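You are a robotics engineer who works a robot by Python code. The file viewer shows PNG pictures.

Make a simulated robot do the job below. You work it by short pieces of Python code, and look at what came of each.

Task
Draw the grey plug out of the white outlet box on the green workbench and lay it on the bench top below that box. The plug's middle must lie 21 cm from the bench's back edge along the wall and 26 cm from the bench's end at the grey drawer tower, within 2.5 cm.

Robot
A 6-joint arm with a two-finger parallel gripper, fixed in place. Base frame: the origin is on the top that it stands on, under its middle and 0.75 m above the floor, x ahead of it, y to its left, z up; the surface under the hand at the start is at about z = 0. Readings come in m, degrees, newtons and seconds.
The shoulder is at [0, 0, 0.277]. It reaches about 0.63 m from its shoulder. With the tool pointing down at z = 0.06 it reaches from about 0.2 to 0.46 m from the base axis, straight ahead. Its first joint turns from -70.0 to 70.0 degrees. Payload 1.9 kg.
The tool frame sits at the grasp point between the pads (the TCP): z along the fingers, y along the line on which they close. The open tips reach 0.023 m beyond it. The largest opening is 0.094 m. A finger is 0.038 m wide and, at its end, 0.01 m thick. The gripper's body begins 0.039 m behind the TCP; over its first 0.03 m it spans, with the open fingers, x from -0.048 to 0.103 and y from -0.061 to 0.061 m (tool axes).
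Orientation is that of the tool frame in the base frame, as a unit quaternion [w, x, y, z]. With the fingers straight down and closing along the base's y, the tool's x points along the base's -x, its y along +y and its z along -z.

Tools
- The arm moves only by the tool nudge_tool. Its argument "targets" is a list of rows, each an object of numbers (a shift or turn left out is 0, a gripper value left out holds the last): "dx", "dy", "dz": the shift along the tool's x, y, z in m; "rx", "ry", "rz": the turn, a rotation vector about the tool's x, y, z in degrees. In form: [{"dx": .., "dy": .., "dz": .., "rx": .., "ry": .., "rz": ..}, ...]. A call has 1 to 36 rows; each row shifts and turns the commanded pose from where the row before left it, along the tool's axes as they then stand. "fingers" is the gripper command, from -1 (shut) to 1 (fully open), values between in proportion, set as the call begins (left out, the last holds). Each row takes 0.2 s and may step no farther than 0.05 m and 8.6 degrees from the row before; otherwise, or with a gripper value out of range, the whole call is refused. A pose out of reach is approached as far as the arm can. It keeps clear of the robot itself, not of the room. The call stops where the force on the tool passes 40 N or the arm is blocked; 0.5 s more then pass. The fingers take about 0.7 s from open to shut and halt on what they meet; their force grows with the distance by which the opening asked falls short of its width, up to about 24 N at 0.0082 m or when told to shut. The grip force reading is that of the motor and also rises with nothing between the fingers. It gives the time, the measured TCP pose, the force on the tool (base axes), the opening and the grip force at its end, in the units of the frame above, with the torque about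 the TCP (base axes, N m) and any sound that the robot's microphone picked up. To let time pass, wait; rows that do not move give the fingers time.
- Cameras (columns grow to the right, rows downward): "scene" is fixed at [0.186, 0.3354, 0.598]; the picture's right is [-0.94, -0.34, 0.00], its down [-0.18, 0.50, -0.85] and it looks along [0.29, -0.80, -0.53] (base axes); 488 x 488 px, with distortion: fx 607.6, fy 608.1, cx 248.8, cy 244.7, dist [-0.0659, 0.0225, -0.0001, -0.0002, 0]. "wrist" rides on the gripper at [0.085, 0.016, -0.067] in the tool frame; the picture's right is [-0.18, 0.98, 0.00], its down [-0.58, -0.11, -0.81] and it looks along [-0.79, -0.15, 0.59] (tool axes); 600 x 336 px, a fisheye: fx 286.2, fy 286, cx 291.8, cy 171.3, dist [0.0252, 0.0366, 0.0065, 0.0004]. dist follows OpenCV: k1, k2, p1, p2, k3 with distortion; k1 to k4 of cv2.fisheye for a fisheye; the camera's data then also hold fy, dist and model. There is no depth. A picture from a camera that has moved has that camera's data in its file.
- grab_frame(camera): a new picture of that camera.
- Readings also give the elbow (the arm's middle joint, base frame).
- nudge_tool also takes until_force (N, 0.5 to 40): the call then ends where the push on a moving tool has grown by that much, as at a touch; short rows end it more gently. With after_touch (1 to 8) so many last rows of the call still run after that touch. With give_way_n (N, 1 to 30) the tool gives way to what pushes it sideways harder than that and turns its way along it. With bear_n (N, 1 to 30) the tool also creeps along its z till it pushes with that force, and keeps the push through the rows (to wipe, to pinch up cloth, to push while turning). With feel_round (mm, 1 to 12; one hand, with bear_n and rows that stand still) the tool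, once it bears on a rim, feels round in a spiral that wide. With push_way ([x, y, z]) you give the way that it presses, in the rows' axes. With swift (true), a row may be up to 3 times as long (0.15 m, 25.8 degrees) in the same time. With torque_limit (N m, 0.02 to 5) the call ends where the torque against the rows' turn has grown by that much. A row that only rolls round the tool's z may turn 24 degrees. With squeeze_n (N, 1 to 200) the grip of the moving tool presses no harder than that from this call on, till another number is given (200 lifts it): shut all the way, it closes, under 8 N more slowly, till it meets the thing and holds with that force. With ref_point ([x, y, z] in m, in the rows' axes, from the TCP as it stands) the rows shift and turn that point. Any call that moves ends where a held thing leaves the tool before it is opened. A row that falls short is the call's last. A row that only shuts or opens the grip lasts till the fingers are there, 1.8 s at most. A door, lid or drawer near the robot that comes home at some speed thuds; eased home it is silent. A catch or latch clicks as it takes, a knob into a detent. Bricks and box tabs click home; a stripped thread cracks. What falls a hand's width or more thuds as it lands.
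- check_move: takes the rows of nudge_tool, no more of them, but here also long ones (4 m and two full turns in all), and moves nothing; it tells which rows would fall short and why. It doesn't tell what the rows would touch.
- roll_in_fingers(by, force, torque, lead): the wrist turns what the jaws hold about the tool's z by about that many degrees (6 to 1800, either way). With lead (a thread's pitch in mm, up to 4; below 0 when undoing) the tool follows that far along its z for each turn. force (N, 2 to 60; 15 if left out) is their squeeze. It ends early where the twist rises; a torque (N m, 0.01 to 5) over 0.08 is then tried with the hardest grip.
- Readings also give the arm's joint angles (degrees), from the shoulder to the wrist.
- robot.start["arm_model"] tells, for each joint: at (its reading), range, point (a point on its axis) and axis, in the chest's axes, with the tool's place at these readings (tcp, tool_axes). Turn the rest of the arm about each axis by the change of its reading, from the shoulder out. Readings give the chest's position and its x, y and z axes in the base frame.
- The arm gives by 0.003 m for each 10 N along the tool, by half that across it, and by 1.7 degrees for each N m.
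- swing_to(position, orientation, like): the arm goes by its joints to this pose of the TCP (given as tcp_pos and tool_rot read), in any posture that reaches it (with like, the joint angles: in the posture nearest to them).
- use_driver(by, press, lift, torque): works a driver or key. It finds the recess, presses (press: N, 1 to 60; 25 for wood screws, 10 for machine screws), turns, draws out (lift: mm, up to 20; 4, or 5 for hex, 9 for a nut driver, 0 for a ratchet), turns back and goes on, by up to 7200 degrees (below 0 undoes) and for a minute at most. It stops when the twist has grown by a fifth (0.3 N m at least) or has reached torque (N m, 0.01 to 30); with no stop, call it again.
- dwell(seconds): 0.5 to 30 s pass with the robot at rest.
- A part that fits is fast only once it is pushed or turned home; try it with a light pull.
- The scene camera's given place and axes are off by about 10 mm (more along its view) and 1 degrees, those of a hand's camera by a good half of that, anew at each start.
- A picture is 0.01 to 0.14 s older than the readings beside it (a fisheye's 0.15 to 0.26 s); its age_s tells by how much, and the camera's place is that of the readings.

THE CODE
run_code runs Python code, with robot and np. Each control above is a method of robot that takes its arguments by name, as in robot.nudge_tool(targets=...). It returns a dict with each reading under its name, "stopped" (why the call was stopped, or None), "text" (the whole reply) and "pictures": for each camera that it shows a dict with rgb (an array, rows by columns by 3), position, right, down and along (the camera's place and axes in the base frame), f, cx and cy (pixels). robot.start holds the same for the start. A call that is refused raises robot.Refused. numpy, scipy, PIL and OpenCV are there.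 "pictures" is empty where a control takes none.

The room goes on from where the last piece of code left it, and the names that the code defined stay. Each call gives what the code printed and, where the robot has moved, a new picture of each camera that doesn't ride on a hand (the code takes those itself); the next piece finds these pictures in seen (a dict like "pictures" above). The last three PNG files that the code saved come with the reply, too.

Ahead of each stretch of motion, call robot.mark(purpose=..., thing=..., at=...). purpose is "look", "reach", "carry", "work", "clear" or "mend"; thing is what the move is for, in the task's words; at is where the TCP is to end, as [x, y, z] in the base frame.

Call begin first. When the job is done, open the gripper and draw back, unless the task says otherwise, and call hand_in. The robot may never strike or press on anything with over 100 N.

Request:
begin()

```text
The code runs in /workdir/runs/start0.
time: 0.0
tcp_pos: [0.1896, -0.2402, 0.2873]
tool_rot: [0.001, 0.001, 1.0, 0.0]
wrist_force: [-0.4, -0.1, 0.3]
ft_torque: [0.0, 0.01, 0.0]
opening: 0.0939
gripper_force: 0.0
joint angles: [51.5, 19.8, 0.0, 93.2, -22.4, 79.0, -74.0]
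elbow: [0.0687, -0.0881, 0.5123]
chest position: [0.0006, 0.0009, 0.2764]
chest axes: [[1.0, -0.0002, 0.0], [0.0002, 1.0, 0.0], [0.0, 0.0, 1.0]]
at 0 s; pictures: scene
```

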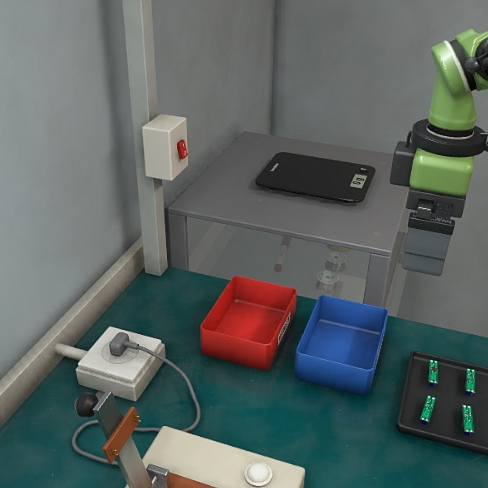

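```python
from PIL import Image
import pprint
pprint.pprint({k:v for k,v in robot.start.items() if k!='pictures'})
s=robot.grab_frame(camera='scene'); w=robot.grab_frame(camera='wrist')
print(s.keys())
for r in (s,w):
    for k,p in r['pictures'].items():
        print(k,{a:b for a,b in p.items() if a!='rgb'})
S0=s['pictures']['scene'];W0=w['pictures']['wrist']
Image.fromarray(S0['rgb']).resize((1464,1464),Image.BICUBIC).save('s0.png')
Image.fromarray(W0['rgb']).resize((1200,672),Image.BICUBIC).save('w0.png')
```

```text
{'arm_model': {'at': [51.54, 19.85, 0.0, 93.24, -22.37, 79.05, -73.97],
               'axis': [[0.0, 0.0, -1.0],
                        [0.783, 0.622, 0.0],
                        [0.0, 0.0, 0.0],
                        [0.783, 0.622, 0.0],
                        [0.5722, -0.7203, -0.3921],
                        [0.8328, 0.239, -0.4993],
                        [0.001, 0.0, -1.0]],
               'point': [[0.0, 0.0, -0.107],
                         [0.0, 0.0, 0.0],
                         [0.0163, -0.0205, 0.0727],
                         [0.0686, -0.0864, 0.2341],
                         [0.1116, -0.1405, 0.231],
                         [0.1904, -0.2397, 0.1771],
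                         [0.1905, -0.2397, 0.1171]],
               'range': [[-68.0, 68.0],
                         [-84.0, 118.0],
                         [0.0, 0.0],
                         [2.0, 147.0],
                         [-164.0, 164.0],
                         [-164.0, 164.0],
                         [-172.0, 172.0]],
               'slides': [False, False, False, False, False, False, False],
               'tcp': [0.1906, -0.2397, 0.0101],
               'tool_axes': [[-1.0, 0.0001, -0.001],
                             [0.0001, 1.0, 0.0],
                             [0.001, 0.0, -1.0]]},
 'chest axes': [[1.0, -0.0002, 0.0], [0.0002, 1.0, 0.0], [0.0, 0.0, 1.0]],
 'chest position': [0.0006, 0.0009, 0.2764],
 'elbow': [0.0687, -0.0881, 0.5123],
 'ft_torque': [0.0, 0.01, 0.0],
 'gripper_force': 0.0,
 'joint angles': [51.5, 19.8, 0.0, 93.2, -22.4, 79.0, -74.0],
 'opening': 0.0939,
 'stopped': None,
 'tcp_pos': [0.1896, -0.2402, 0.2873],
 'text': 'time: 0.0\n'
         'tcp_pos: [0.1896, -0.2402, 0.2873]\n'
         'tool_rot: [0.001, 0.001, 1.0, 0.0]\n'
         'wrist_force: [-0.4, -0.1, 0.3]\n'
         'ft_torque: [0.0, 0.01, 0.0]\n'
         'opening: 0.0939\n'
         'gripper_force: 0.0\n'
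         'joint angles: [51.5, 19.8, 0.0, 93.2, -22.4, 79.0, -74.0]\n'
         'elbow: [0.0687, -0.0881, 0.5123]\n'
         'chest position: [0.0006, 0.0009, 0.2764]\n'
         'chest axes: [[1.0, -0.0002, 0.0], [0.0002, 1.0, 0.0], [0.0, 0.0, '
         '1.0]]',
 'time': 0.0,
 'tool_rot': [0.001, 0.001, 1.0, 0.0],
 'wrist_force': [-0.4, -0.1, 0.3]}
dict_keys(['stopped', 'text', 'taken', 'pictures'])
scene {'position': array([0.186 , 0.3354, 0.598 ]), 'right': array([-0.94  , -0.3412,  0.    ]), 'down': array([-0.1813,  0.4994, -0.8472]), 'along': array([ 0.2891, -0.7963, -0.5313]), 'f': 607.6, 'cx': 248.8, 'cy': 244.7, 'fy': 608.1, 'dist': array([-0.0659,  0.0225, -0.0001, -0.0002,  0.    ]), 'model': 'radial', 'age_s': 0.112}
wrist {'position': array([ 0.1051, -0.2243,  0.3535]), 'right': array([ 1.844e-01,  9.828e-01, -5.000e-04]), 'down': array([ 0.5798, -0.1084,  0.8075]), 'along': array([ 0.7936, -0.1492, -0.5898]), 'f': 286.2, 'cx': 291.8, 'cy': 171.3, 'fy': 286.0, 'dist': array([0.0252, 0.0366, 0.0065, 0.0004]), 'model': 'fisheye', 'age_s': 0.238}
at 0 s; pictures: s0.png, w0.png
```

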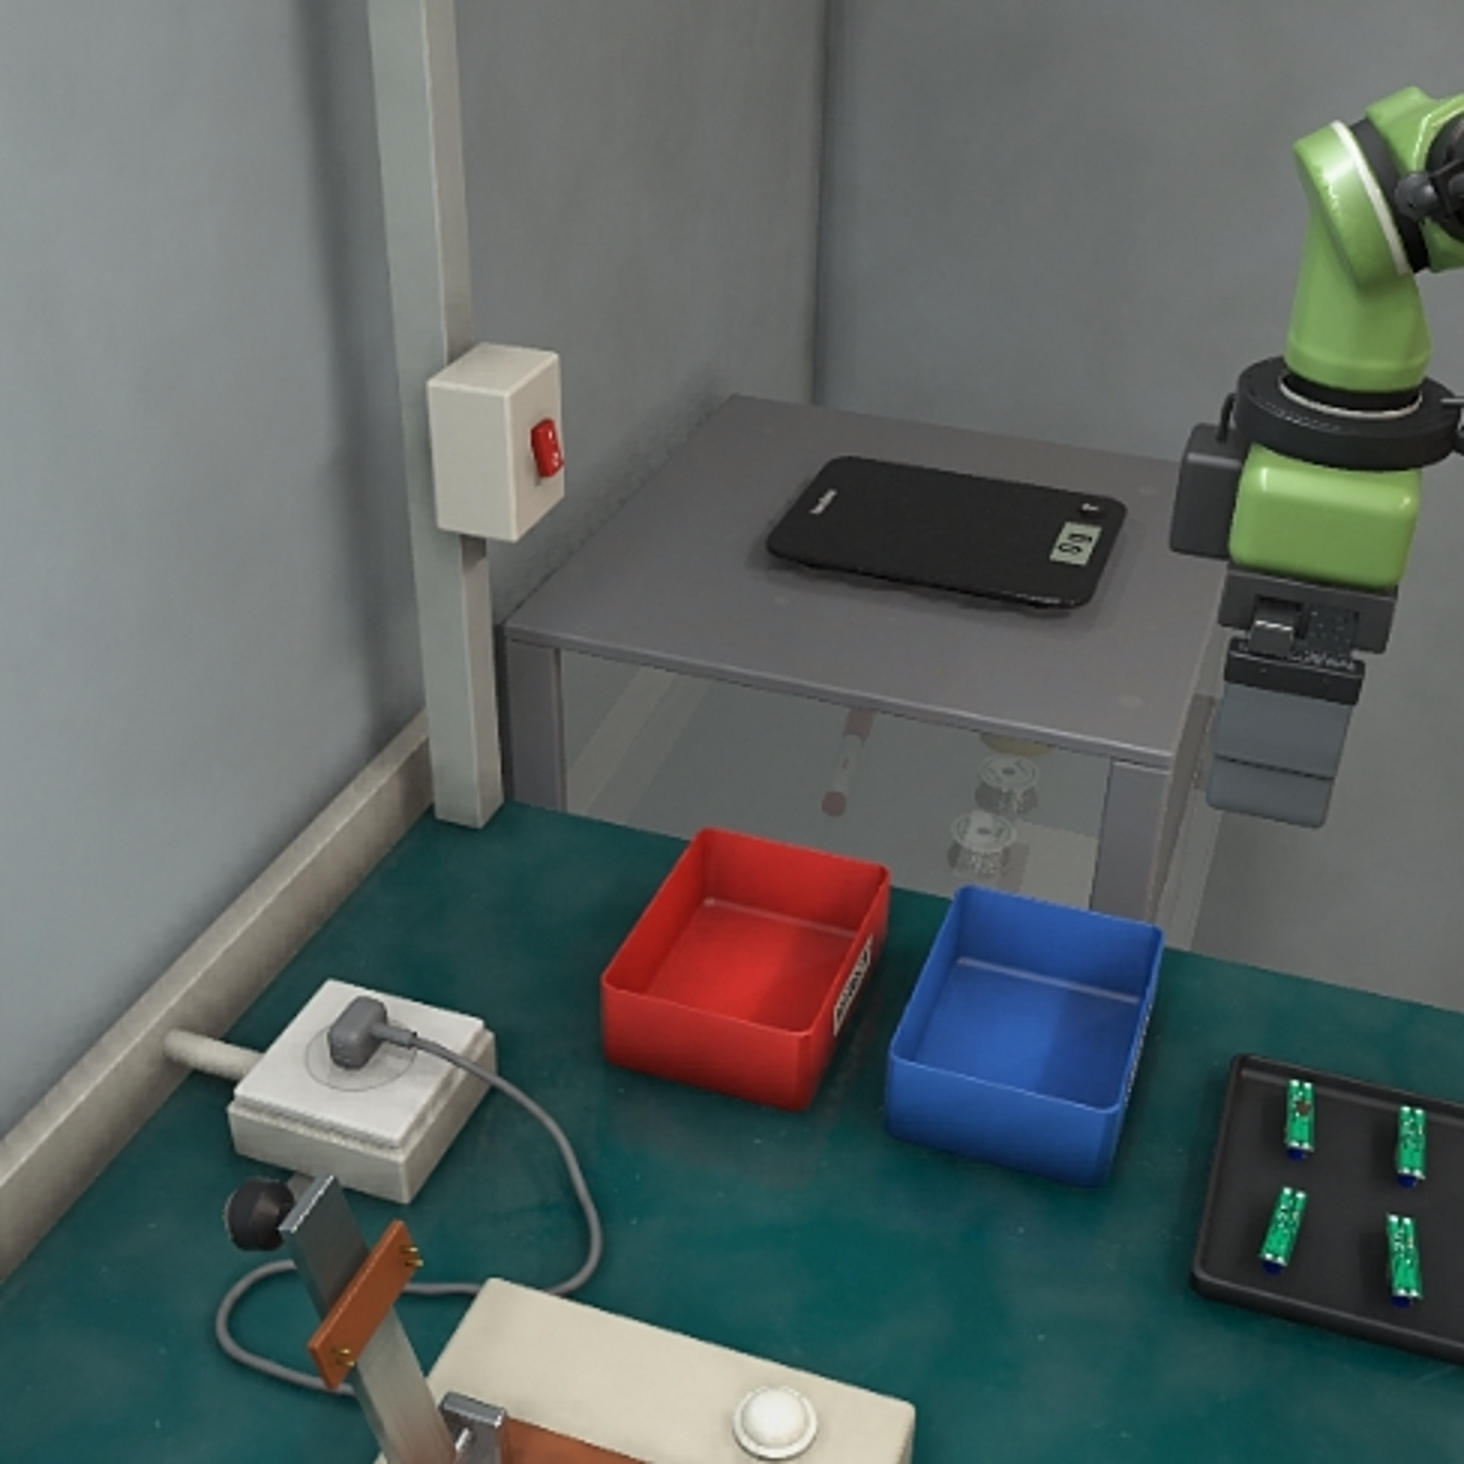

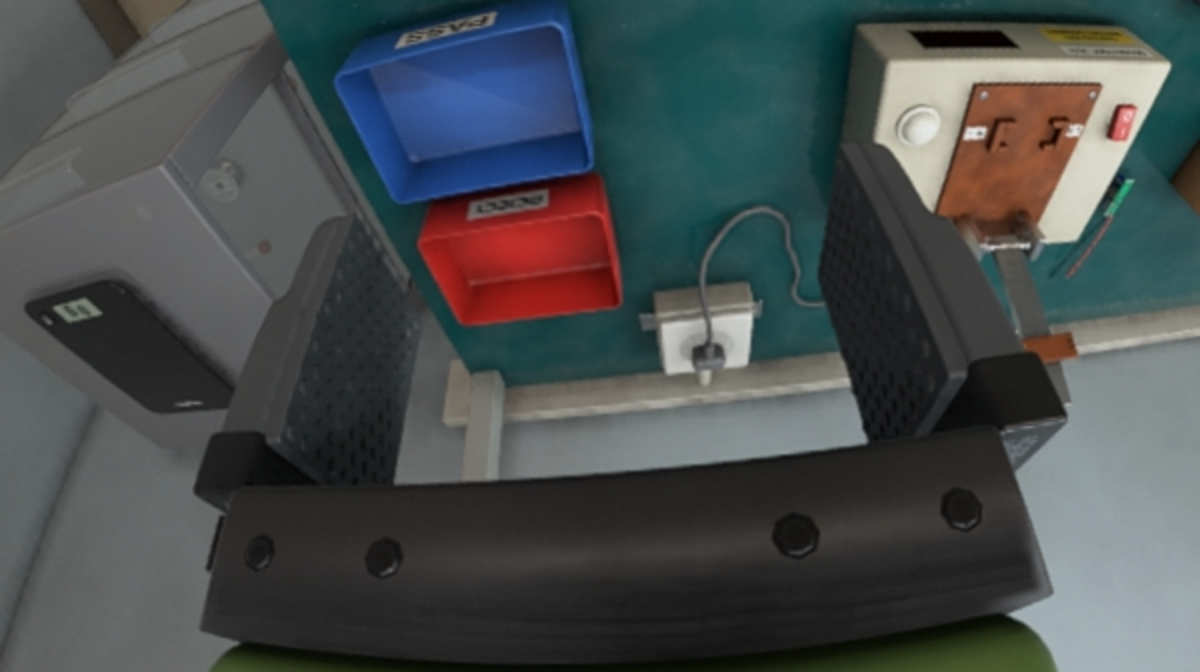

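```python
import cv2
def ray(P,u,v):
    K=np.array([[P['f'],0,P['cx']],[0,P['fy'],P['cy']],[0,0,1.]])
    pt=np.array([[[u,v]]],float)
    if P['model']=='fisheye':
        xd=(u-P['cx'])/P['f']; yd=(v-P['cy'])/P['fy']; td=np.hypot(xd,yd); k=P['dist']; t=td
        for _ in range(30):
            f=t*(1+k[0]*t**2+k[1]*t**4+k[2]*t**6+k[3]*t**8)-td
            t-=f/(1+3*k[0]*t**2+5*k[1]*t**4+7*k[2]*t**6+9*k[3]*t**8)
        d=np.array([np.sin(t)*xd/td,np.sin(t)*yd/td,np.cos(t)])
    else:
        x,y=cv2.undistortPoints(pt,K,P['dist'])[0,0]; d=np.array([x,y,1.])
    d=d[0]*P['right']+d[1]*P['down']+d[2]*P['along']
    return d/np.linalg.norm(d)
def onz(P,u,v,z=0):
    d=ray(P,u,v); o=P['position']; return o+d*(z-o[2])/d[2]
def proj(P,X):
    X=np.asarray(X,float)-P['position']; c=np.array([X@P['right'],X@P['down'],X@P['along']]); k=P['dist']
    if P['model']=='fisheye':
        r=np.hypot(c[0],c[1]); t=np.arctan2(r,c[2]); td=t*(1+k[0]*t**2+k[1]*t**4+k[2]*t**6+k[3]*t**8)
        return np.array([P['cx']+P['f']*td*c[0]/r,P['cy']+P['fy']*td*c[1]/r])
    x,y=c[0]/c[2],c[1]/c[2]; r2=x*x+y*y; g=1+k[0]*r2+k[1]*r2*r2+k[4]*r2**3
    return np.array([P['cx']+P['f']*(x*g+2*k[2]*x*y+k[3]*(r2+2*x*x)),P['cy']+P['fy']*(y*g+k[2]*(r2+2*y*y)+2*k[3]*x*y)])
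def tri(obs):
    A=np.zeros((3,3));b=np.zeros(3)
    for P,u,v in obs:
        d=ray(P,u,v);M=np.eye(3)-np.outer(d,d);A+=M;b+=M@P['position']
    X=np.linalg.solve(A,b)
    return X,[np.round(proj(P,X)-[u,v],1) for P,u,v in obs]
def crop(P,x0,y0,x1,y1,s,name,grid=10):
    from PIL import ImageDraw
    im=Image.fromarray(P['rgb'][y0:y1,x0:x1]).resize(((x1-x0)*s,(y1-y0)*s),Image.BICUBIC)
    d=ImageDraw.Draw(im)
    for x in range((x0//grid+1)*grid,x1,grid):
        X=(x-x0+.5)*s; d.line([(X,0),(X,8)],fill='yellow'); d.text((X+2,8),str(x),fill='yellow')
    for y in range((y0//grid+1)*grid,y1,grid):
        Y=(y-y0+.5)*s; d.line([(0,Y),(8,Y)],fill='yellow'); d.text((10,Y-4),str(y),fill='yellow')
    im.save(name)
np.set_printoptions(precision=4,suppress=True)
crop(S0,50,310,190,420,10,'a.png')
crop(W0,300,90,430,220,9,'b.png')
for n,(u,v) in dict(backedge1=(0,437),backedge2=(143,269),end1=(170,268),end2=(487,337),boxfront=(136,400)).items(): print(n,onz(S0,u,v))
print(tri([(S0,119,342),(W0,354,179)]))
```

```text
backedge1 [ 0.6489 -0.0319  0.    ]
backedge2 [ 0.6577 -0.4229  0.    ]
end1 [ 0.6147 -0.4419  0.    ]
end2 [ 0.0852 -0.4376  0.    ]
boxfront [ 0.5198 -0.1469  0.    ]
(array([ 0.5631, -0.1904,  0.0498]), [array([0.5, 1.4]), array([-0.3,  1. ])])
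at 0 s; pictures: a.png, b.png
```

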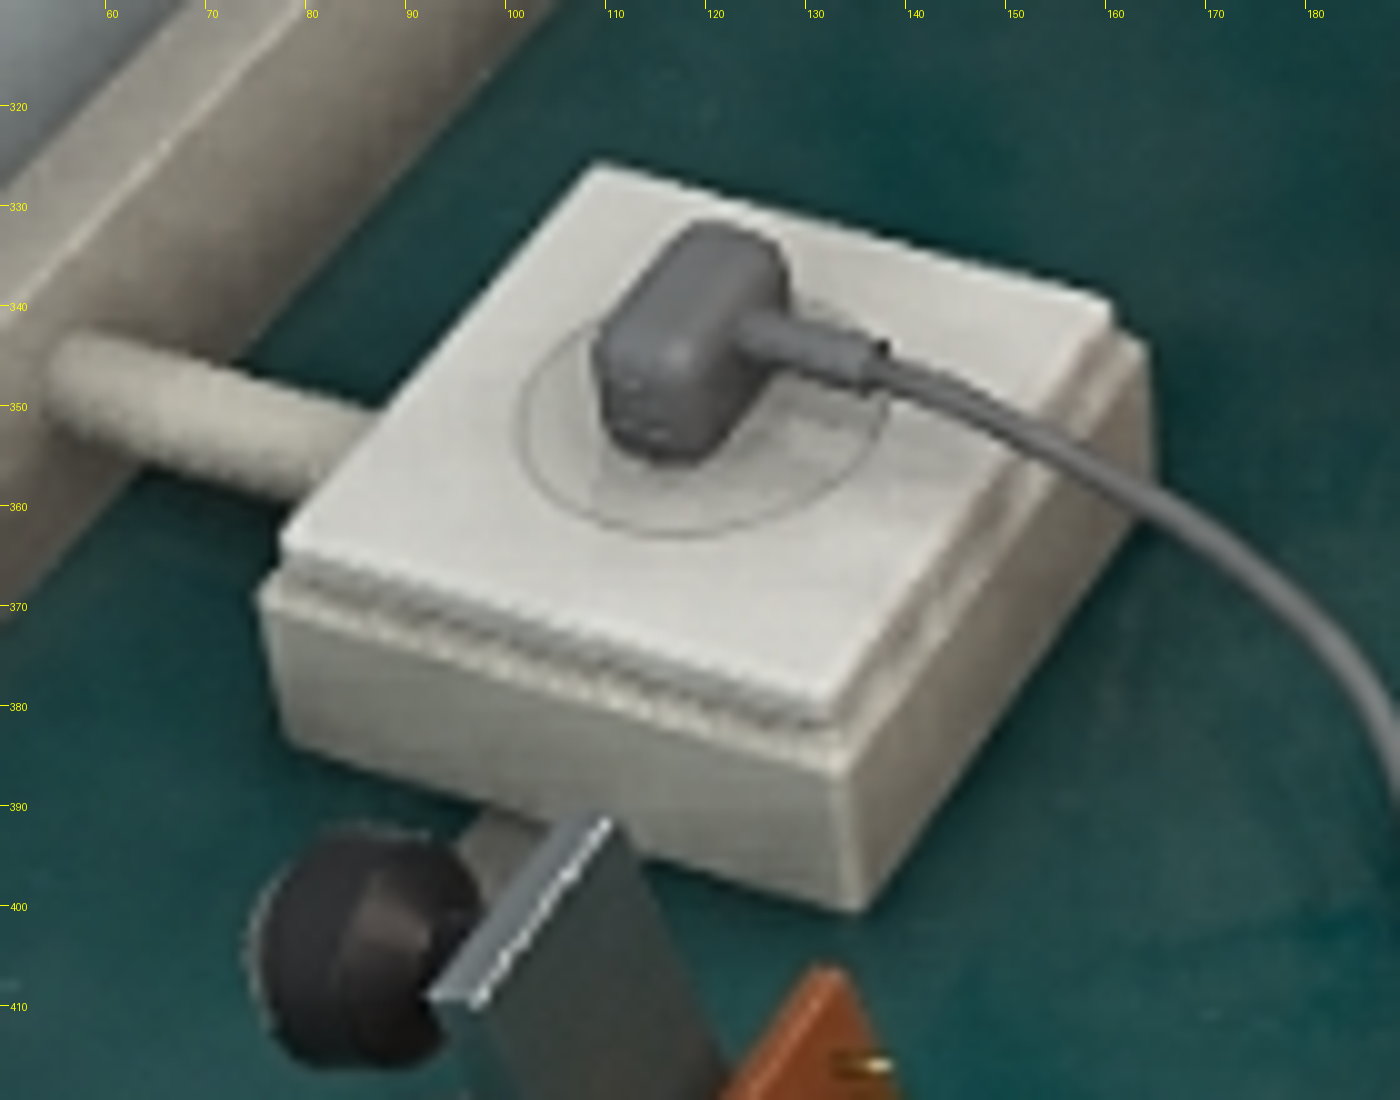

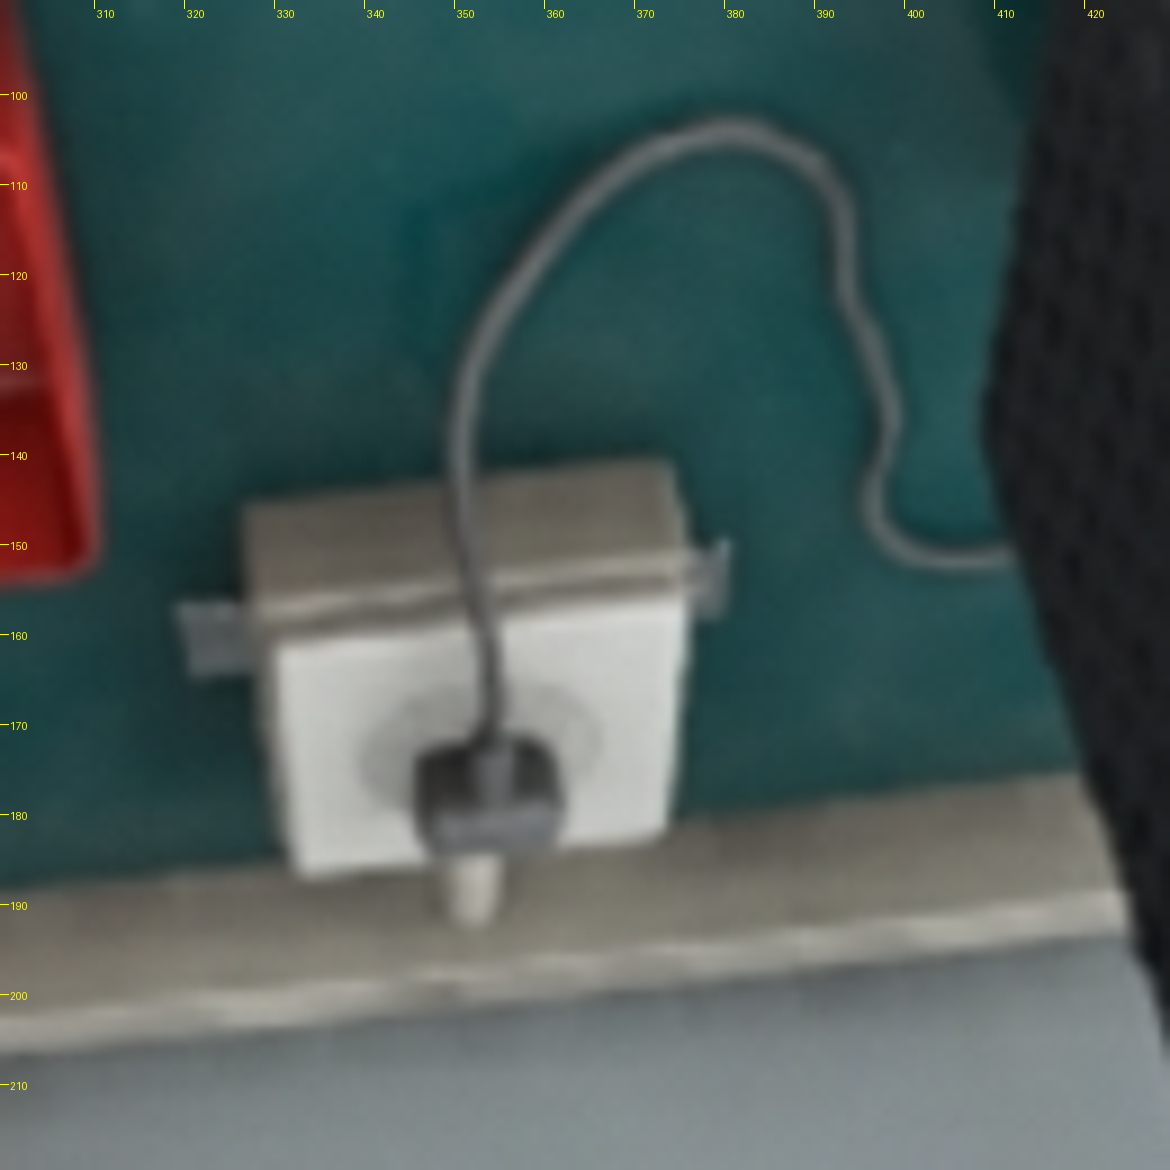

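```python
pairs={
'plate_front_-y':((160.5,339.5),(330,161.5)),
'plate_front_+y':((131.5,379.5),(376,156.5)),
'plate_back_-y':((109,325.5),(332.5,187)),
'plate_back_+y':((77.5,363.5),(373.5,182)),
'base_front_+y':((135.5,400.5),(374,140.5)),
'base_front_-y':((165.5,359),(326.5,145.5)),
'strain':((137,346),(353.7,172)),
}
for n,(a,b) in pairs.items(): print(n,tri([(S0,*a),(W0,*b)]), onz(S0,*a), onz(W0,*b))
crop(W0,190,130,330,240,9,'a.png')
crop(S0,100,210,240,320,9,'b.png')
crop(W0,110,0,320,170,6,'c.png')
```

```text
plate_front_-y (array([ 0.523 , -0.2321,  0.0324]), [array([0.5, 1.3]), array([-0.3,  1. ])]) [ 0.5443 -0.2669  0.    ] [ 0.562 -0.232  0.   ]
plate_front_+y (array([ 0.5215, -0.1471,  0.034 ]), [array([0.7, 1.5]), array([-0.3,  1.1])]) [ 0.544  -0.1784  0.    ] [ 0.5623 -0.1384  0.    ]
plate_back_-y (array([ 0.6071, -0.2333,  0.0336]), [array([0.2, 0.8]), array([-0.2,  0.5])]) [ 0.6334 -0.2685  0.    ] [ 0.6575 -0.2337  0.    ]
plate_back_+y (array([ 0.6041, -0.1479,  0.0347]), [array([0.4, 1.2]), array([-0.2,  0.8])]) [ 0.6318 -0.1795  0.    ] [ 0.6552 -0.1392  0.    ]
base_front_+y (array([ 0.5181, -0.1447, -0.0014]), [array([0.9, 1.8]), array([-0.4,  1.3])]) [ 0.52   -0.1459  0.    ] [ 0.5129 -0.1445  0.    ]
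base_front_-y (array([ 0.5202, -0.2353, -0.0055]), [array([0.3, 0.9]), array([-0.2,  0.7])]) [ 0.5185 -0.2315  0.    ] [ 0.512  -0.2346  0.    ]
strain (array([ 0.5358, -0.1907,  0.0517]), [array([0.3, 0.8]), array([-0.2,  0.6])]) [ 0.5702 -0.2419  0.    ] [ 0.6075 -0.1845  0.    ]
at 0 s; pictures: a.png, b.png, c.png
```

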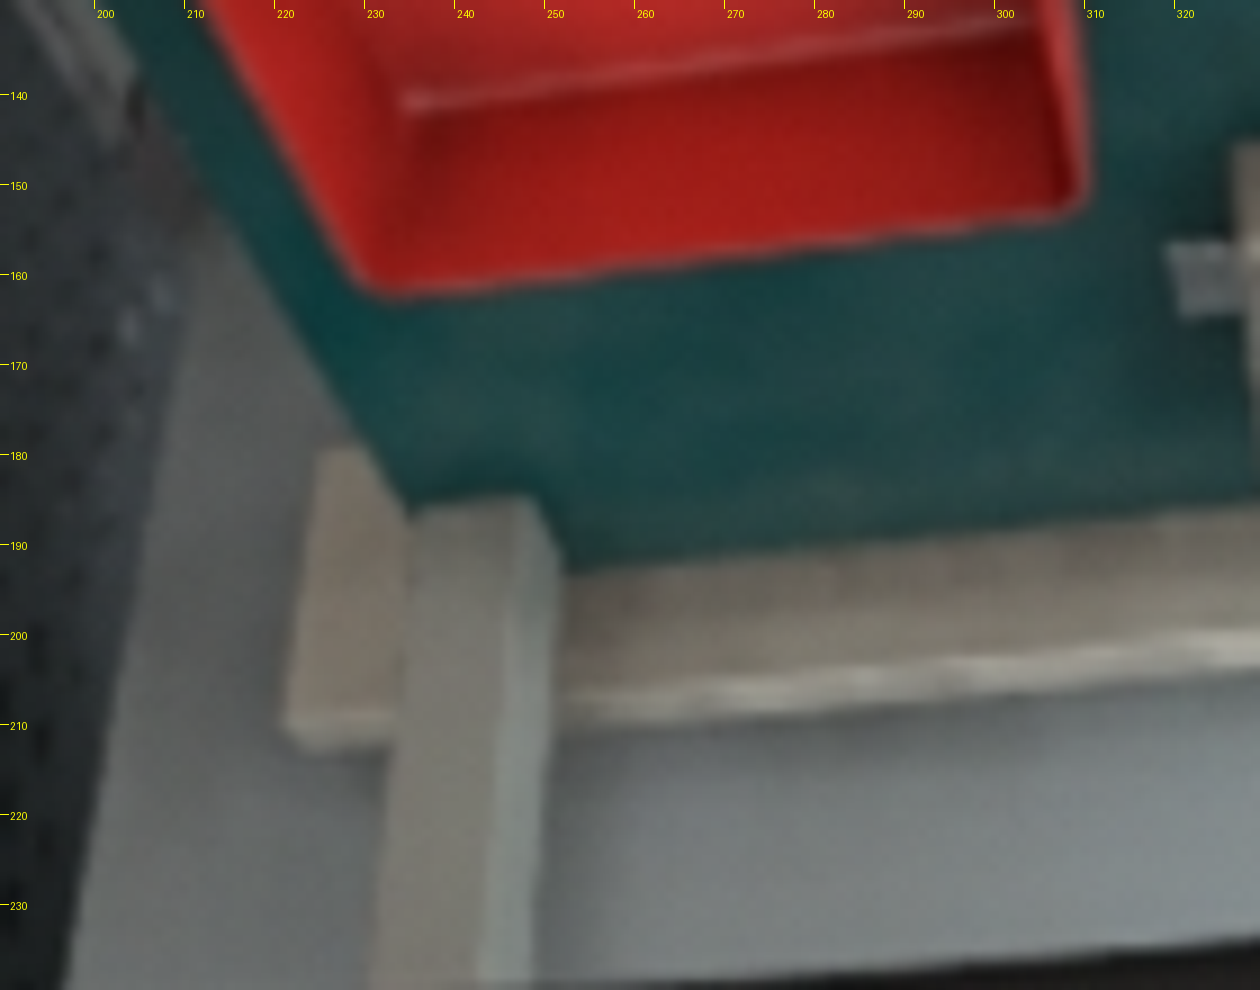

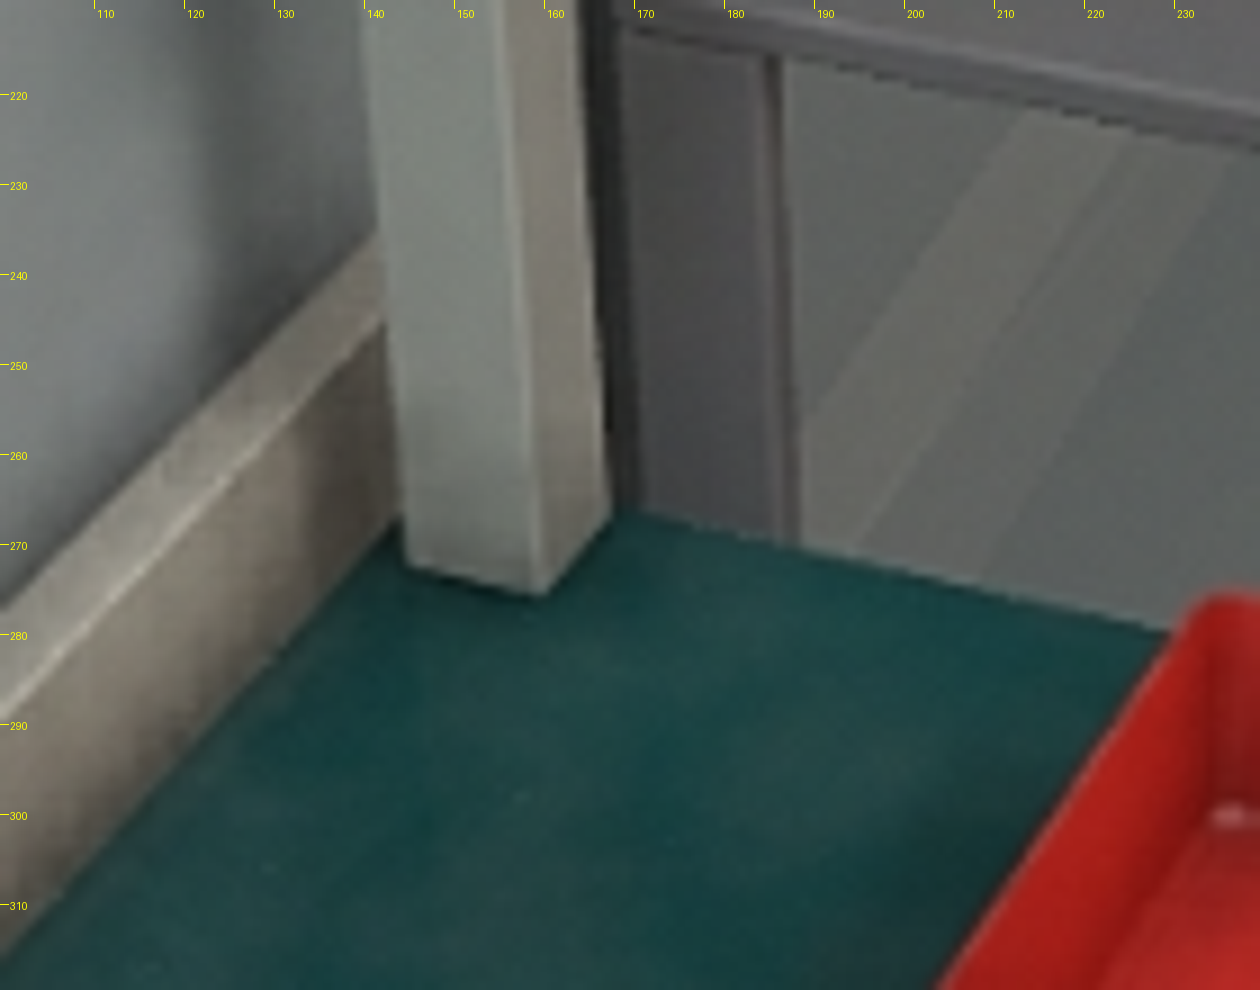

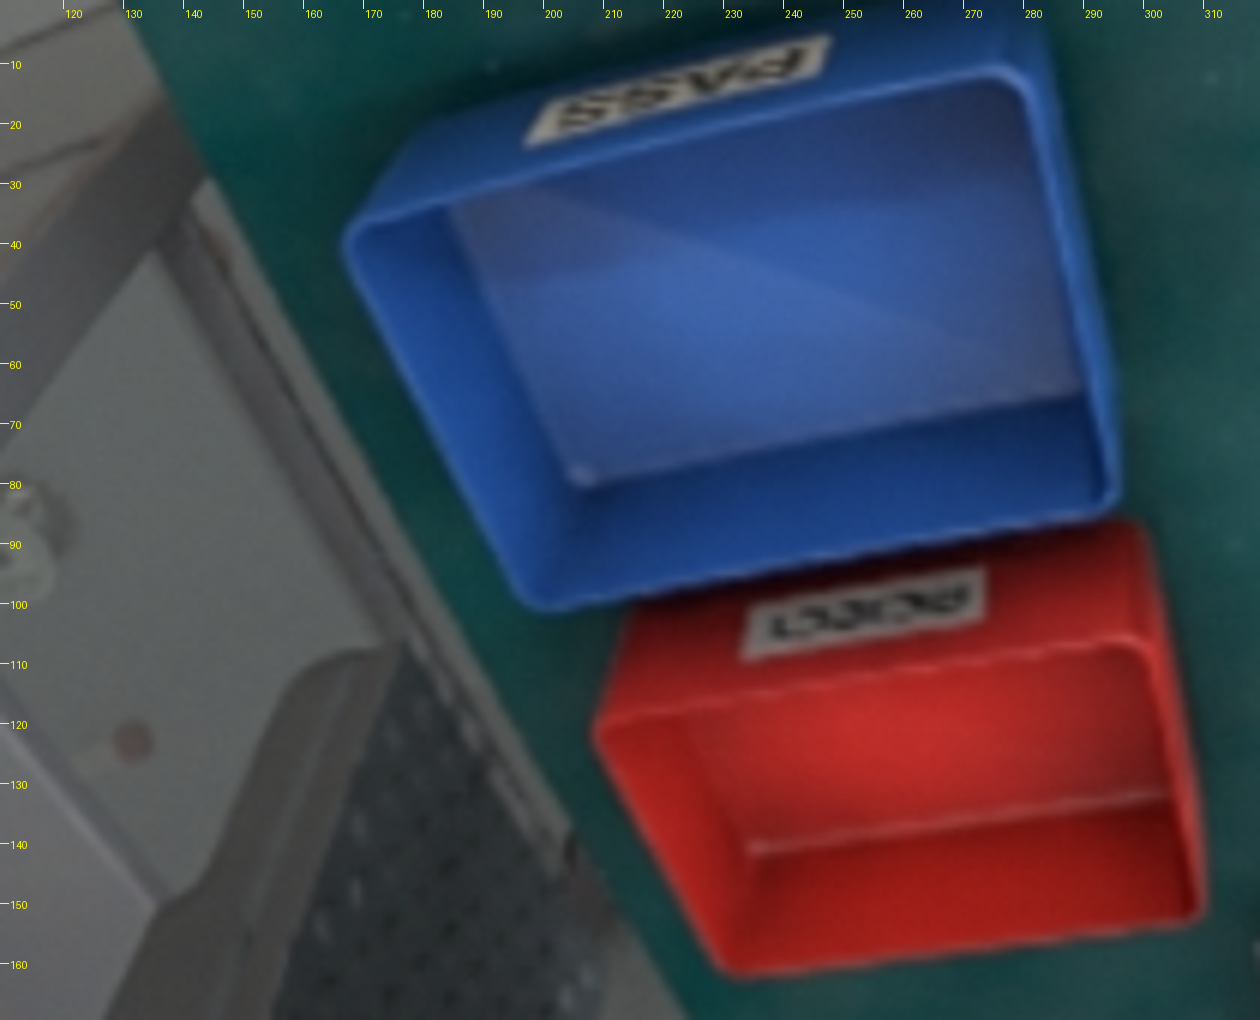

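```python
print('back edge wrist');
for u,v in [(253,193),(290,189.3),(328,185.8),(378,181),(418,175.5),(540,160.5),(590,155)]: print(onz(W0,u,v))
print('back edge scene')
for u,v in [(143.5,267),(120,293),(100,316),(50,371.5),(0,429)]: print(onz(S0,u,v))
print('end wrist')
for u,v in [(235,186),(225,171),(205,137),(170,76),(145,28),(130,1)]: print(onz(W0,u,v))
print('end scene')
for u,v in [(170,266.3),(200,273),(228,279.5),(305,296.5),(400,317.5),(486,337)]: print(onz(S0,u,v))
print('post',tri([(S0,159.5,275.5),(W0,247.5,184.5)]),tri([(S0,167.5,266.5),(W0,235,186.5)]))
print('red', tri([(S0,296,289),(W0,208.5,121)]), tri([(S0,269.5,344.5),(W0,301,107)]), tri([(S0,201,327),(W0,310,152)]), tri([(S0,235,276),(W0,231,162)]))
print('jig knob', onz(S0,86,404,0.15))
Image.fromarray(W0['rgb'][0:230,400:600]).resize((1200,1380),Image.BICUBIC).save('a.png')
crop(S0,40,370,330,488,5,'b.png')
```

```text
back edge wrist
[ 0.6492 -0.4196  0.    ]
[ 0.6489 -0.3307  0.    ]
[ 0.6505 -0.2434  0.    ]
[ 0.6532 -0.1289  0.    ]
[ 0.6494 -0.0347  0.    ]
[0.6499 0.3057 0.    ]
[0.6551 0.489  0.    ]
back edge scene
[ 0.6598 -0.4287  0.    ]
[ 0.6599 -0.3476  0.    ]
[ 0.6588 -0.2838  0.    ]
[ 0.6591 -0.152   0.    ]
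[ 0.6573 -0.0424  0.    ]
end wrist
[ 0.6129 -0.4518  0.    ]
[ 0.5536 -0.4532  0.    ]
[ 0.4454 -0.4518  0.    ]
[ 0.3032 -0.4514  0.    ]
[ 0.2178 -0.4495  0.    ]
[ 0.1751 -0.4505  0.    ]
end scene
[ 0.6171 -0.4467  0.    ]
[ 0.5592 -0.4458  0.    ]
[ 0.5067 -0.4444  0.    ]
[ 0.3709 -0.4427  0.    ]
[ 0.2164 -0.4404  0.    ]
[ 0.0866 -0.4371  0.    ]
post (array([ 0.6289, -0.4279, -0.011 ]), [array([0.1, 0.4]), array([-0.1,  0.3])]) (array([ 0.6288, -0.4586, -0.0102]), [array([-0.1, -0.3]), array([ 0.1, -0.2])])
red (array([ 0.3774, -0.4077,  0.037 ]), [array([0.1, 0.4]), array([-0.1,  0.4])]) (array([ 0.3722, -0.2616,  0.0452]), [array([0.4, 0.8]), array([-0.2,  0.8])]) (array([ 0.4741, -0.263 ,  0.0451]), [array([0.4, 1.1]), array([-0.3,  1. ])]) (array([ 0.4788, -0.406 ,  0.0396]), [array([-0.1, -0.2]), array([ 0.1, -0.2])])
jig knob [ 0.4798 -0.0039  0.15  ]
at 0 s; pictures: a.png, b.png
```

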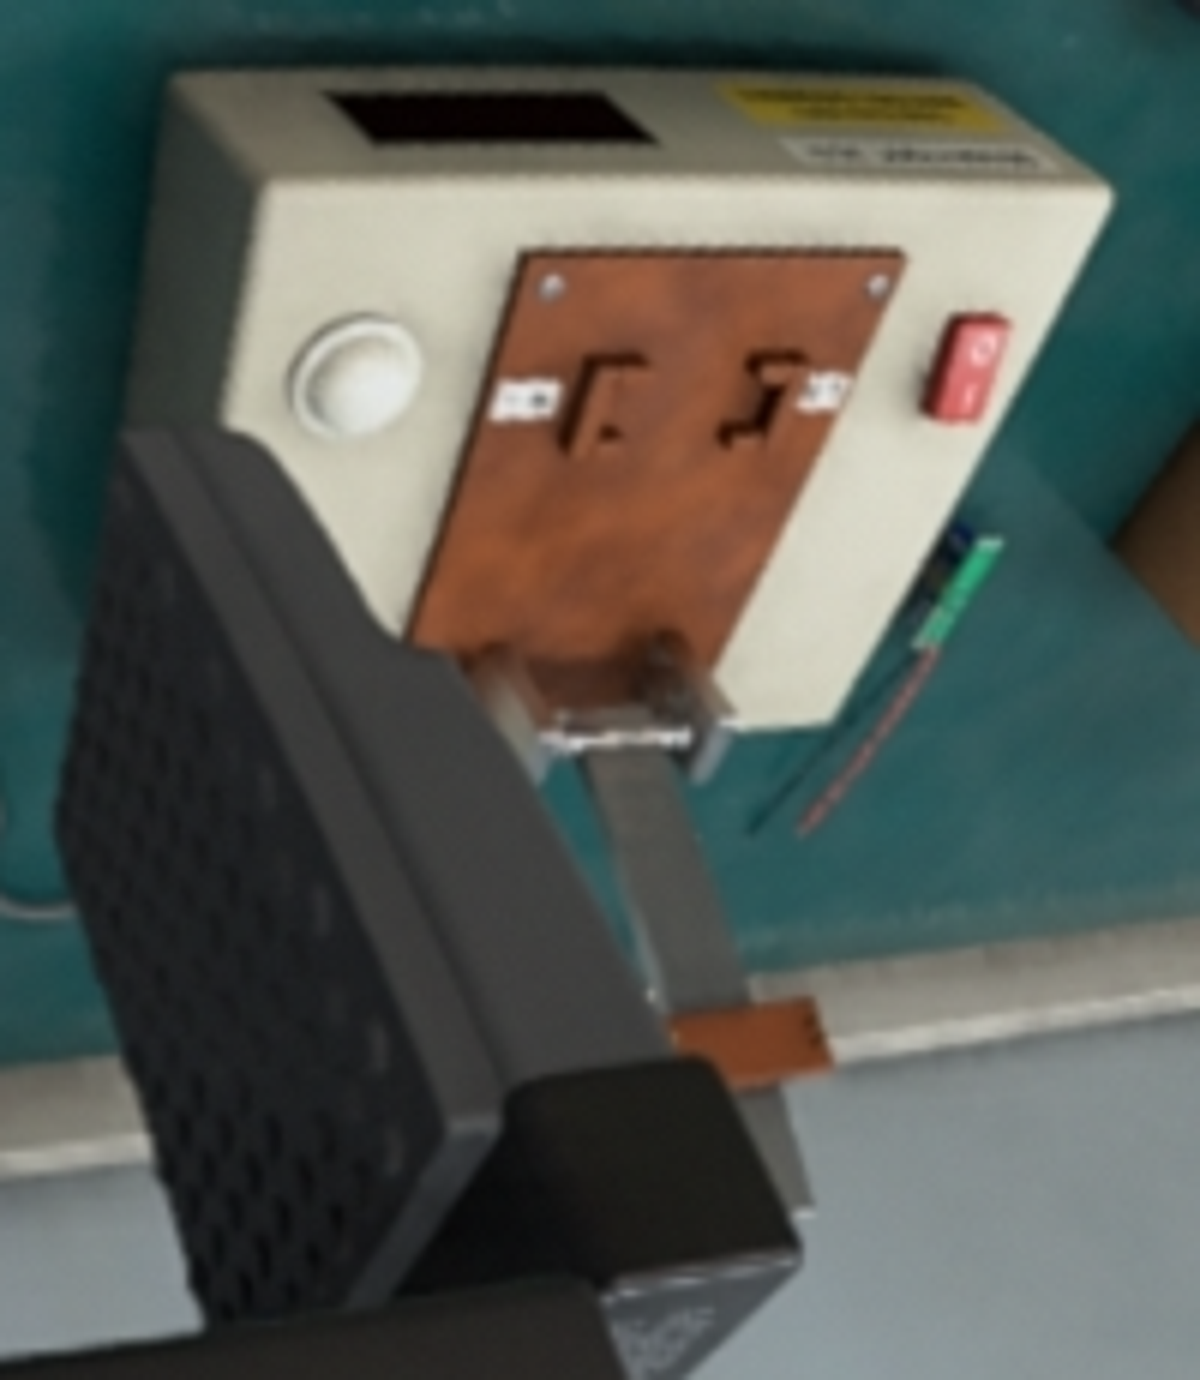

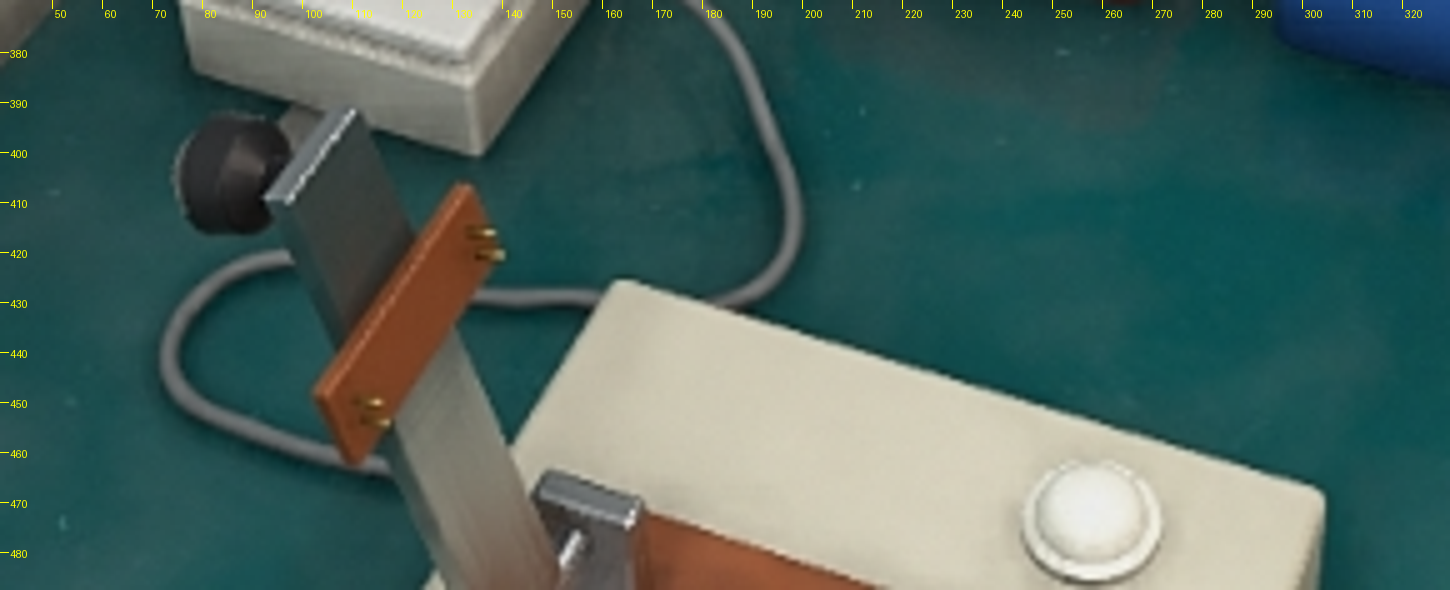

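```python
from scipy.spatial.transform import Rotation as Rot, Slerp
from scipy.optimize import least_squares
AM=robot.start['arm_model']; CH=np.array(robot.start['chest position'])
idx=[0,1,3,4,5,6]
q0=np.array(AM['at'])[idx]; AX=np.array(AM['axis'])[idx]; AX/=np.linalg.norm(AX,axis=1)[:,None]; PT=np.array(AM['point'])[idx]; RG=np.array(AM['range'])[idx]
T0=np.array(AM['tcp']); R0=Rot.from_matrix(np.array(AM['tool_axes']).T).as_matrix()
def fk(q,all=False):
    R=np.eye(3);t=np.zeros(3);pts=[]
    for i in range(6):
        pts.append(R@PT[i]+t+CH)
        Ri=Rot.from_rotvec(AX[i]*np.radians(q[i]-q0[i])).as_matrix()
        t=t+R@(PT[i]-Ri@PT[i]);R=R@Ri
    if all: return R@T0+t+CH,R@R0,pts
    return R@T0+t+CH,R@R0
def ik(p,R,qi):
    def f(q):
        a,B=fk(q); return np.r_[(a-p)*1000,np.degrees(Rot.from_matrix(B@R.T).as_rotvec())*3]
    r=least_squares(f,np.clip(qi,RG[:,0]+.01,RG[:,1]-.01),bounds=(RG[:,0],RG[:,1]))
    return r.x,np.linalg.norm(r.fun)
def toolR(pitch,az,up=True):
    p,a=np.radians([pitch,az]); z=np.array([np.cos(p)*np.cos(a),np.cos(p)*np.sin(a),-np.sin(p)])
    y=np.array([-np.sin(a),np.cos(a),0])*(-1 if up else 1); return np.c_[np.cross(y,z),y,z]
def q2R(q): return Rot.from_quat([q[1],q[2],q[3],q[0]]).as_matrix()
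def R2q(R): q=Rot.from_matrix(R).as_quat(); return [q[3],q[0],q[1],q[2]]
print(toolR(30,0))
L=np.linalg.norm(PT[2]-PT[1])+np.linalg.norm(PT[4]-PT[2]); Lt=np.linalg.norm(T0-PT[4]); print(L,Lt)
plug=np.array([0.563,-0.190,0.046])
for pitch in (15,20,25,30,35,40):
    row=[]
    for az in (0,-5,-10,-15,-19):
        R=toolR(pitch,az); z=R[:,2]; h=np.array([z[0],z[1],0]);h/=np.linalg.norm(h)
        ztip=0.037+0.019*np.cos(np.radians(pitch))
        best=None
        for s in np.arange(-0.03,0.04,0.0002):
            tip=np.r_[plug[:2],ztip]+h*s; Wc=tip-z*(Lt+0.023)
            if np.linalg.norm(Wc-CH)<=L-0.0003: best=(tip-plug)@z
        row.append(round(best*1000,1) if best is not None else None)
    print(pitch,row)
print('jig',tri([(S0,304,467),(W0,444,30)]),tri([(S0,257.5,472),(W0,460,63)]),tri([(S0,95,409),(W0,535,202)]), onz(S0,164,425,0.055))
rng=np.random.default_rng(0)
sols=[]
for i in range(40):
    q,e=ik(np.array([0.55,-0.188,0.065]),toolR(28,-10),rng.uniform(RG[:,0],RG[:,1]))
    if e<1 and not any(np.abs(q-s).max()<1 for s in sols): sols.append(q)
for s in sols: print(s)
```

```text
[[ 0.5    0.     0.866]
 [ 0.    -1.     0.   ]
 [ 0.866 -0.    -0.5  ]]
0.4627171564026298 0.1670001197604361
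15 [np.float64(3.0), np.float64(9.2), np.float64(13.0), np.float64(15.4), np.float64(15.7)]
20 [np.float64(3.5), np.float64(9.4), np.float64(12.9), np.float64(15.0), np.float64(15.4)]
25 [np.float64(2.1), np.float64(7.4), np.float64(10.8), np.float64(12.7), np.float64(13.0)]
30 [np.float64(-0.8), np.float64(3.9), np.float64(7.2), np.float64(8.7), np.float64(9.1)]
35 [np.float64(-5.1), np.float64(-0.7), np.float64(2.1), np.float64(3.8), np.float64(4.1)]
40 [np.float64(-10.0), np.float64(-6.0), np.float64(-3.4), np.float64(-2.0), np.float64(-1.7)]
jig (array([ 0.2694, -0.0755,  0.0561]), [array([3. , 2.7]), array([-0.8,  3.4])]) (array([ 0.313 , -0.0482,  0.0625]), [array([2.4, 2.5]), array([-0.7,  2.6])]) (array([0.4288, 0.0448, 0.2097]), [array([0.7, 1.6]), array([-0.4,  1. ])]) [ 0.4401 -0.0795  0.055 ]
[ 21.9897  92.7764  32.2177 117.5284  14.2974  49.0101]
[  22.011    92.7721   32.2538  -55.23    -14.3199 -123.8767]
at 0 s; pictures: none, as the robot has not moved
```

```python
Rg=toolR(25,-12); zg=Rg[:,2]
grasp=np.array([0.5515,-0.1875,0.064])
pre=grasp-zg*0.075+np.array([0,0,0.025])
print('pre',pre)
Rp=toolR(68,-12); place=np.array([0.44,-0.19,0.03])
def path(keys,qi,n=6):
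    q=qi
    for (p0,A),(p1,B) in zip(keys[:-1],keys[1:]):
        sl=Slerp([0,1],Rot.from_matrix([A,B]))
        for t in np.linspace(0,1,n+1)[1:]:
            q,e=ik(p0+(p1-p0)*t,sl(t).as_matrix(),q); print(np.round(q,0),round(e,1))
        print('-')
sols=[]
for i in range(30):
    q,e=ik(pre,Rg,rng.uniform(RG[:,0],RG[:,1]))
    if e<1 and not any(np.abs(q-s).max()<1 for s in sols): sols.append(q)
for s in sols:
    print('POSTURE',s)
    path([(pre,Rg),(grasp,Rg),(grasp+[0,0,.04],Rg),(np.array([0.46,-0.19,0.09]),toolR(55,-12)),(place,Rp)],s,4)
    print('swing')
    for t in np.linspace(0,1,7):
        p,R=fk(q0+(s-q0)*t); print(p,'z',R[:,2],'cam',p+R@[0.1,0.016,-0.067])
```

```text
pre [ 0.485  -0.1734  0.1207]
POSTURE [ 22.9979  66.5659  84.4111 152.1517  42.7066  -2.1648]
[ 23.  72.  76. 153.  38.   1.] 0.0
[ 22.  77.  65. 152.  33.   4.] 0.0
[ 22.  84.  53. 150.  26.  11.] 0.0
[ 21.  94.  33. 139.  16.  28.] 0.0
-
[ 21.  91.  37. 141.  17.  25.] 0.0
[ 21.  88.  40. 142.  18.  24.] 0.0
[ 21.  86.  43. 143.  18.  24.] 0.0
[ 21.  83.  45. 143.  18.  24.] 0.0
-
[ 22.  77.  56. 135.  15.  32.] 0.0
[ 23.  73.  62. 114.  11.  53.] 0.0
[24. 69. 67. 73. 10. 93.] 0.0
[ 25.  67.  70.  35.  14. 128.] 0.0
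-
[ 25.  69.  67.  24.  17. 137.] 0.0
[ 25.  71.  64.  16.  20. 143.] 0.0
[ 25.  74.  61.  10.  24. 147.] 0.0
[ 25.  77.  57.   5.  28. 150.] 0.0
-
swing
[ 0.1912 -0.2388  0.2865] z [ 0.001 -0.    -1.   ] cam [ 0.0911 -0.2228  0.3534]
[ 0.2776 -0.1961  0.2623] z [ 0.308   0.2579 -0.9158] cam [ 0.1695 -0.1647  0.3079]
[ 0.354  -0.1649  0.2541] z [ 0.5697  0.4015 -0.7171] cam [ 0.2542 -0.1116  0.298 ]
[ 0.4165 -0.1522  0.2464] z [ 0.7717  0.392  -0.5008] cam [ 0.3365 -0.0856  0.3091]
[ 0.4615 -0.1557  0.2252] z [ 0.9013  0.2477 -0.3554] cam [ 0.4068 -0.0966  0.3161]
[ 0.4854 -0.1665  0.1829] z [ 0.9434  0.0293 -0.3303] cam [ 0.4531 -0.1369  0.2961]
[ 0.485  -0.1734  0.1207] z [ 0.8865 -0.1884 -0.4226] cam [ 0.4636 -0.1852  0.2396]
POSTURE [  23.0064   66.5641   84.4622   -5.7069  -42.7496 -160.038 ]
[  23.   72.   76.   -8.  -38. -160.] 0.0
[  22.   77.   65.  -11.  -33. -159.] 0.0
[  22.   84.   53.  -16.  -27. -156.] 0.0
[  21.   93.   33.  -32.  -16. -144.] 0.0
-
[  21.   91.   37.  -30.  -17. -146.] 0.0
[  21.   88.   40.  -29.  -18. -147.] 0.0
[  21.   86.   43.  -28.  -18. -147.] 0.0
[  21.   83.   45.  -28.  -18. -147.] 0.0
-
[  22.   77.   56.  -38.  -15. -141.] 0.0
[  23.   73.   62.  -60.  -11. -122.] 0.0
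[  24.   69.   67. -102.  -10.  -82.] 0.0
[  25.   67.   70. -138.  -14.  -45.] 0.0
-
[  25.   69.   67. -147.  -17.  -35.] 0.0
[  25.   71.   64. -154.  -20.  -27.] 0.0
[  25.   74.   61. -158.  -24.  -21.] 0.0
[  25.   77.   57. -161.  -28.  -16.] 0.0
-
swing
[ 0.1912 -0.2388  0.2865] z [ 0.001 -0.    -1.   ] cam [ 0.0911 -0.2228  0.3534]
[ 0.2404 -0.267   0.2511] z [ 0.0855 -0.1668 -0.9823] cam [ 0.139  -0.2889  0.3142]
[ 0.2966 -0.2806  0.2186] z [ 0.2255 -0.292  -0.9295] cam [ 0.2114 -0.3339  0.2868]
[ 0.3544 -0.2777  0.1893] z [ 0.3997 -0.3601 -0.843 ] cam [ 0.2953 -0.3464  0.27  ]
[ 0.4085 -0.2578  0.1633] z [ 0.5835 -0.3641 -0.7259] cam [ 0.3745 -0.3221  0.2605]
[ 0.4536 -0.2222  0.1406] z [ 0.7529 -0.3044 -0.5835] cam [ 0.434  -0.265   0.2525]
[ 0.485  -0.1734  0.1207] z [ 0.8865 -0.1884 -0.4226] cam [ 0.4636 -0.1852  0.2396]
at 0 s; pictures: none, as the robot has not moved
```

```python
qpre,e=ik(pre,Rg,np.array([23,66.6,84.4,152,42.7,-2]))
like=[qpre[0],qpre[1],0,*qpre[2:]]
robot.mark(purpose='reach',thing='grey plug',at=[float(x) for x in grasp])
r=robot.swing_to(position=[float(x) for x in pre],orientation=[float(x) for x in R2q(Rg)],like=[float(x) for x in like])
print(r['text'])
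W1=robot.grab_frame(camera='wrist')['pictures']['wrist']
Image.fromarray(W1['rgb']).resize((1500,840),Image.BICUBIC).save('a.png')
print(proj(W1,plug))
```

```text
time: 4.4
tcp_pos: [0.4846, -0.1728, 0.1195]
tool_rot: [0.058, 0.839, -0.088, 0.534]
wrist_force: [0.6, 0.5, -0.6]
ft_torque: [0.01, 0.0, -0.04]
opening: 0.0939
gripper_force: 0.1
joint angles: [22.8, 66.7, 0.0, 84.4, 152.5, 42.7, -2.5]
elbow: [0.2278, -0.0968, 0.3573]
chest position: [0.0006, 0.0009, 0.2764]
chest axes: [[1.0, 0.0, 0.0], [0.0, 1.0, 0.0], [0.0, 0.0, 1.0]]
[300.5188  75.1654]
at 4 s; pictures: scene, a.png
```

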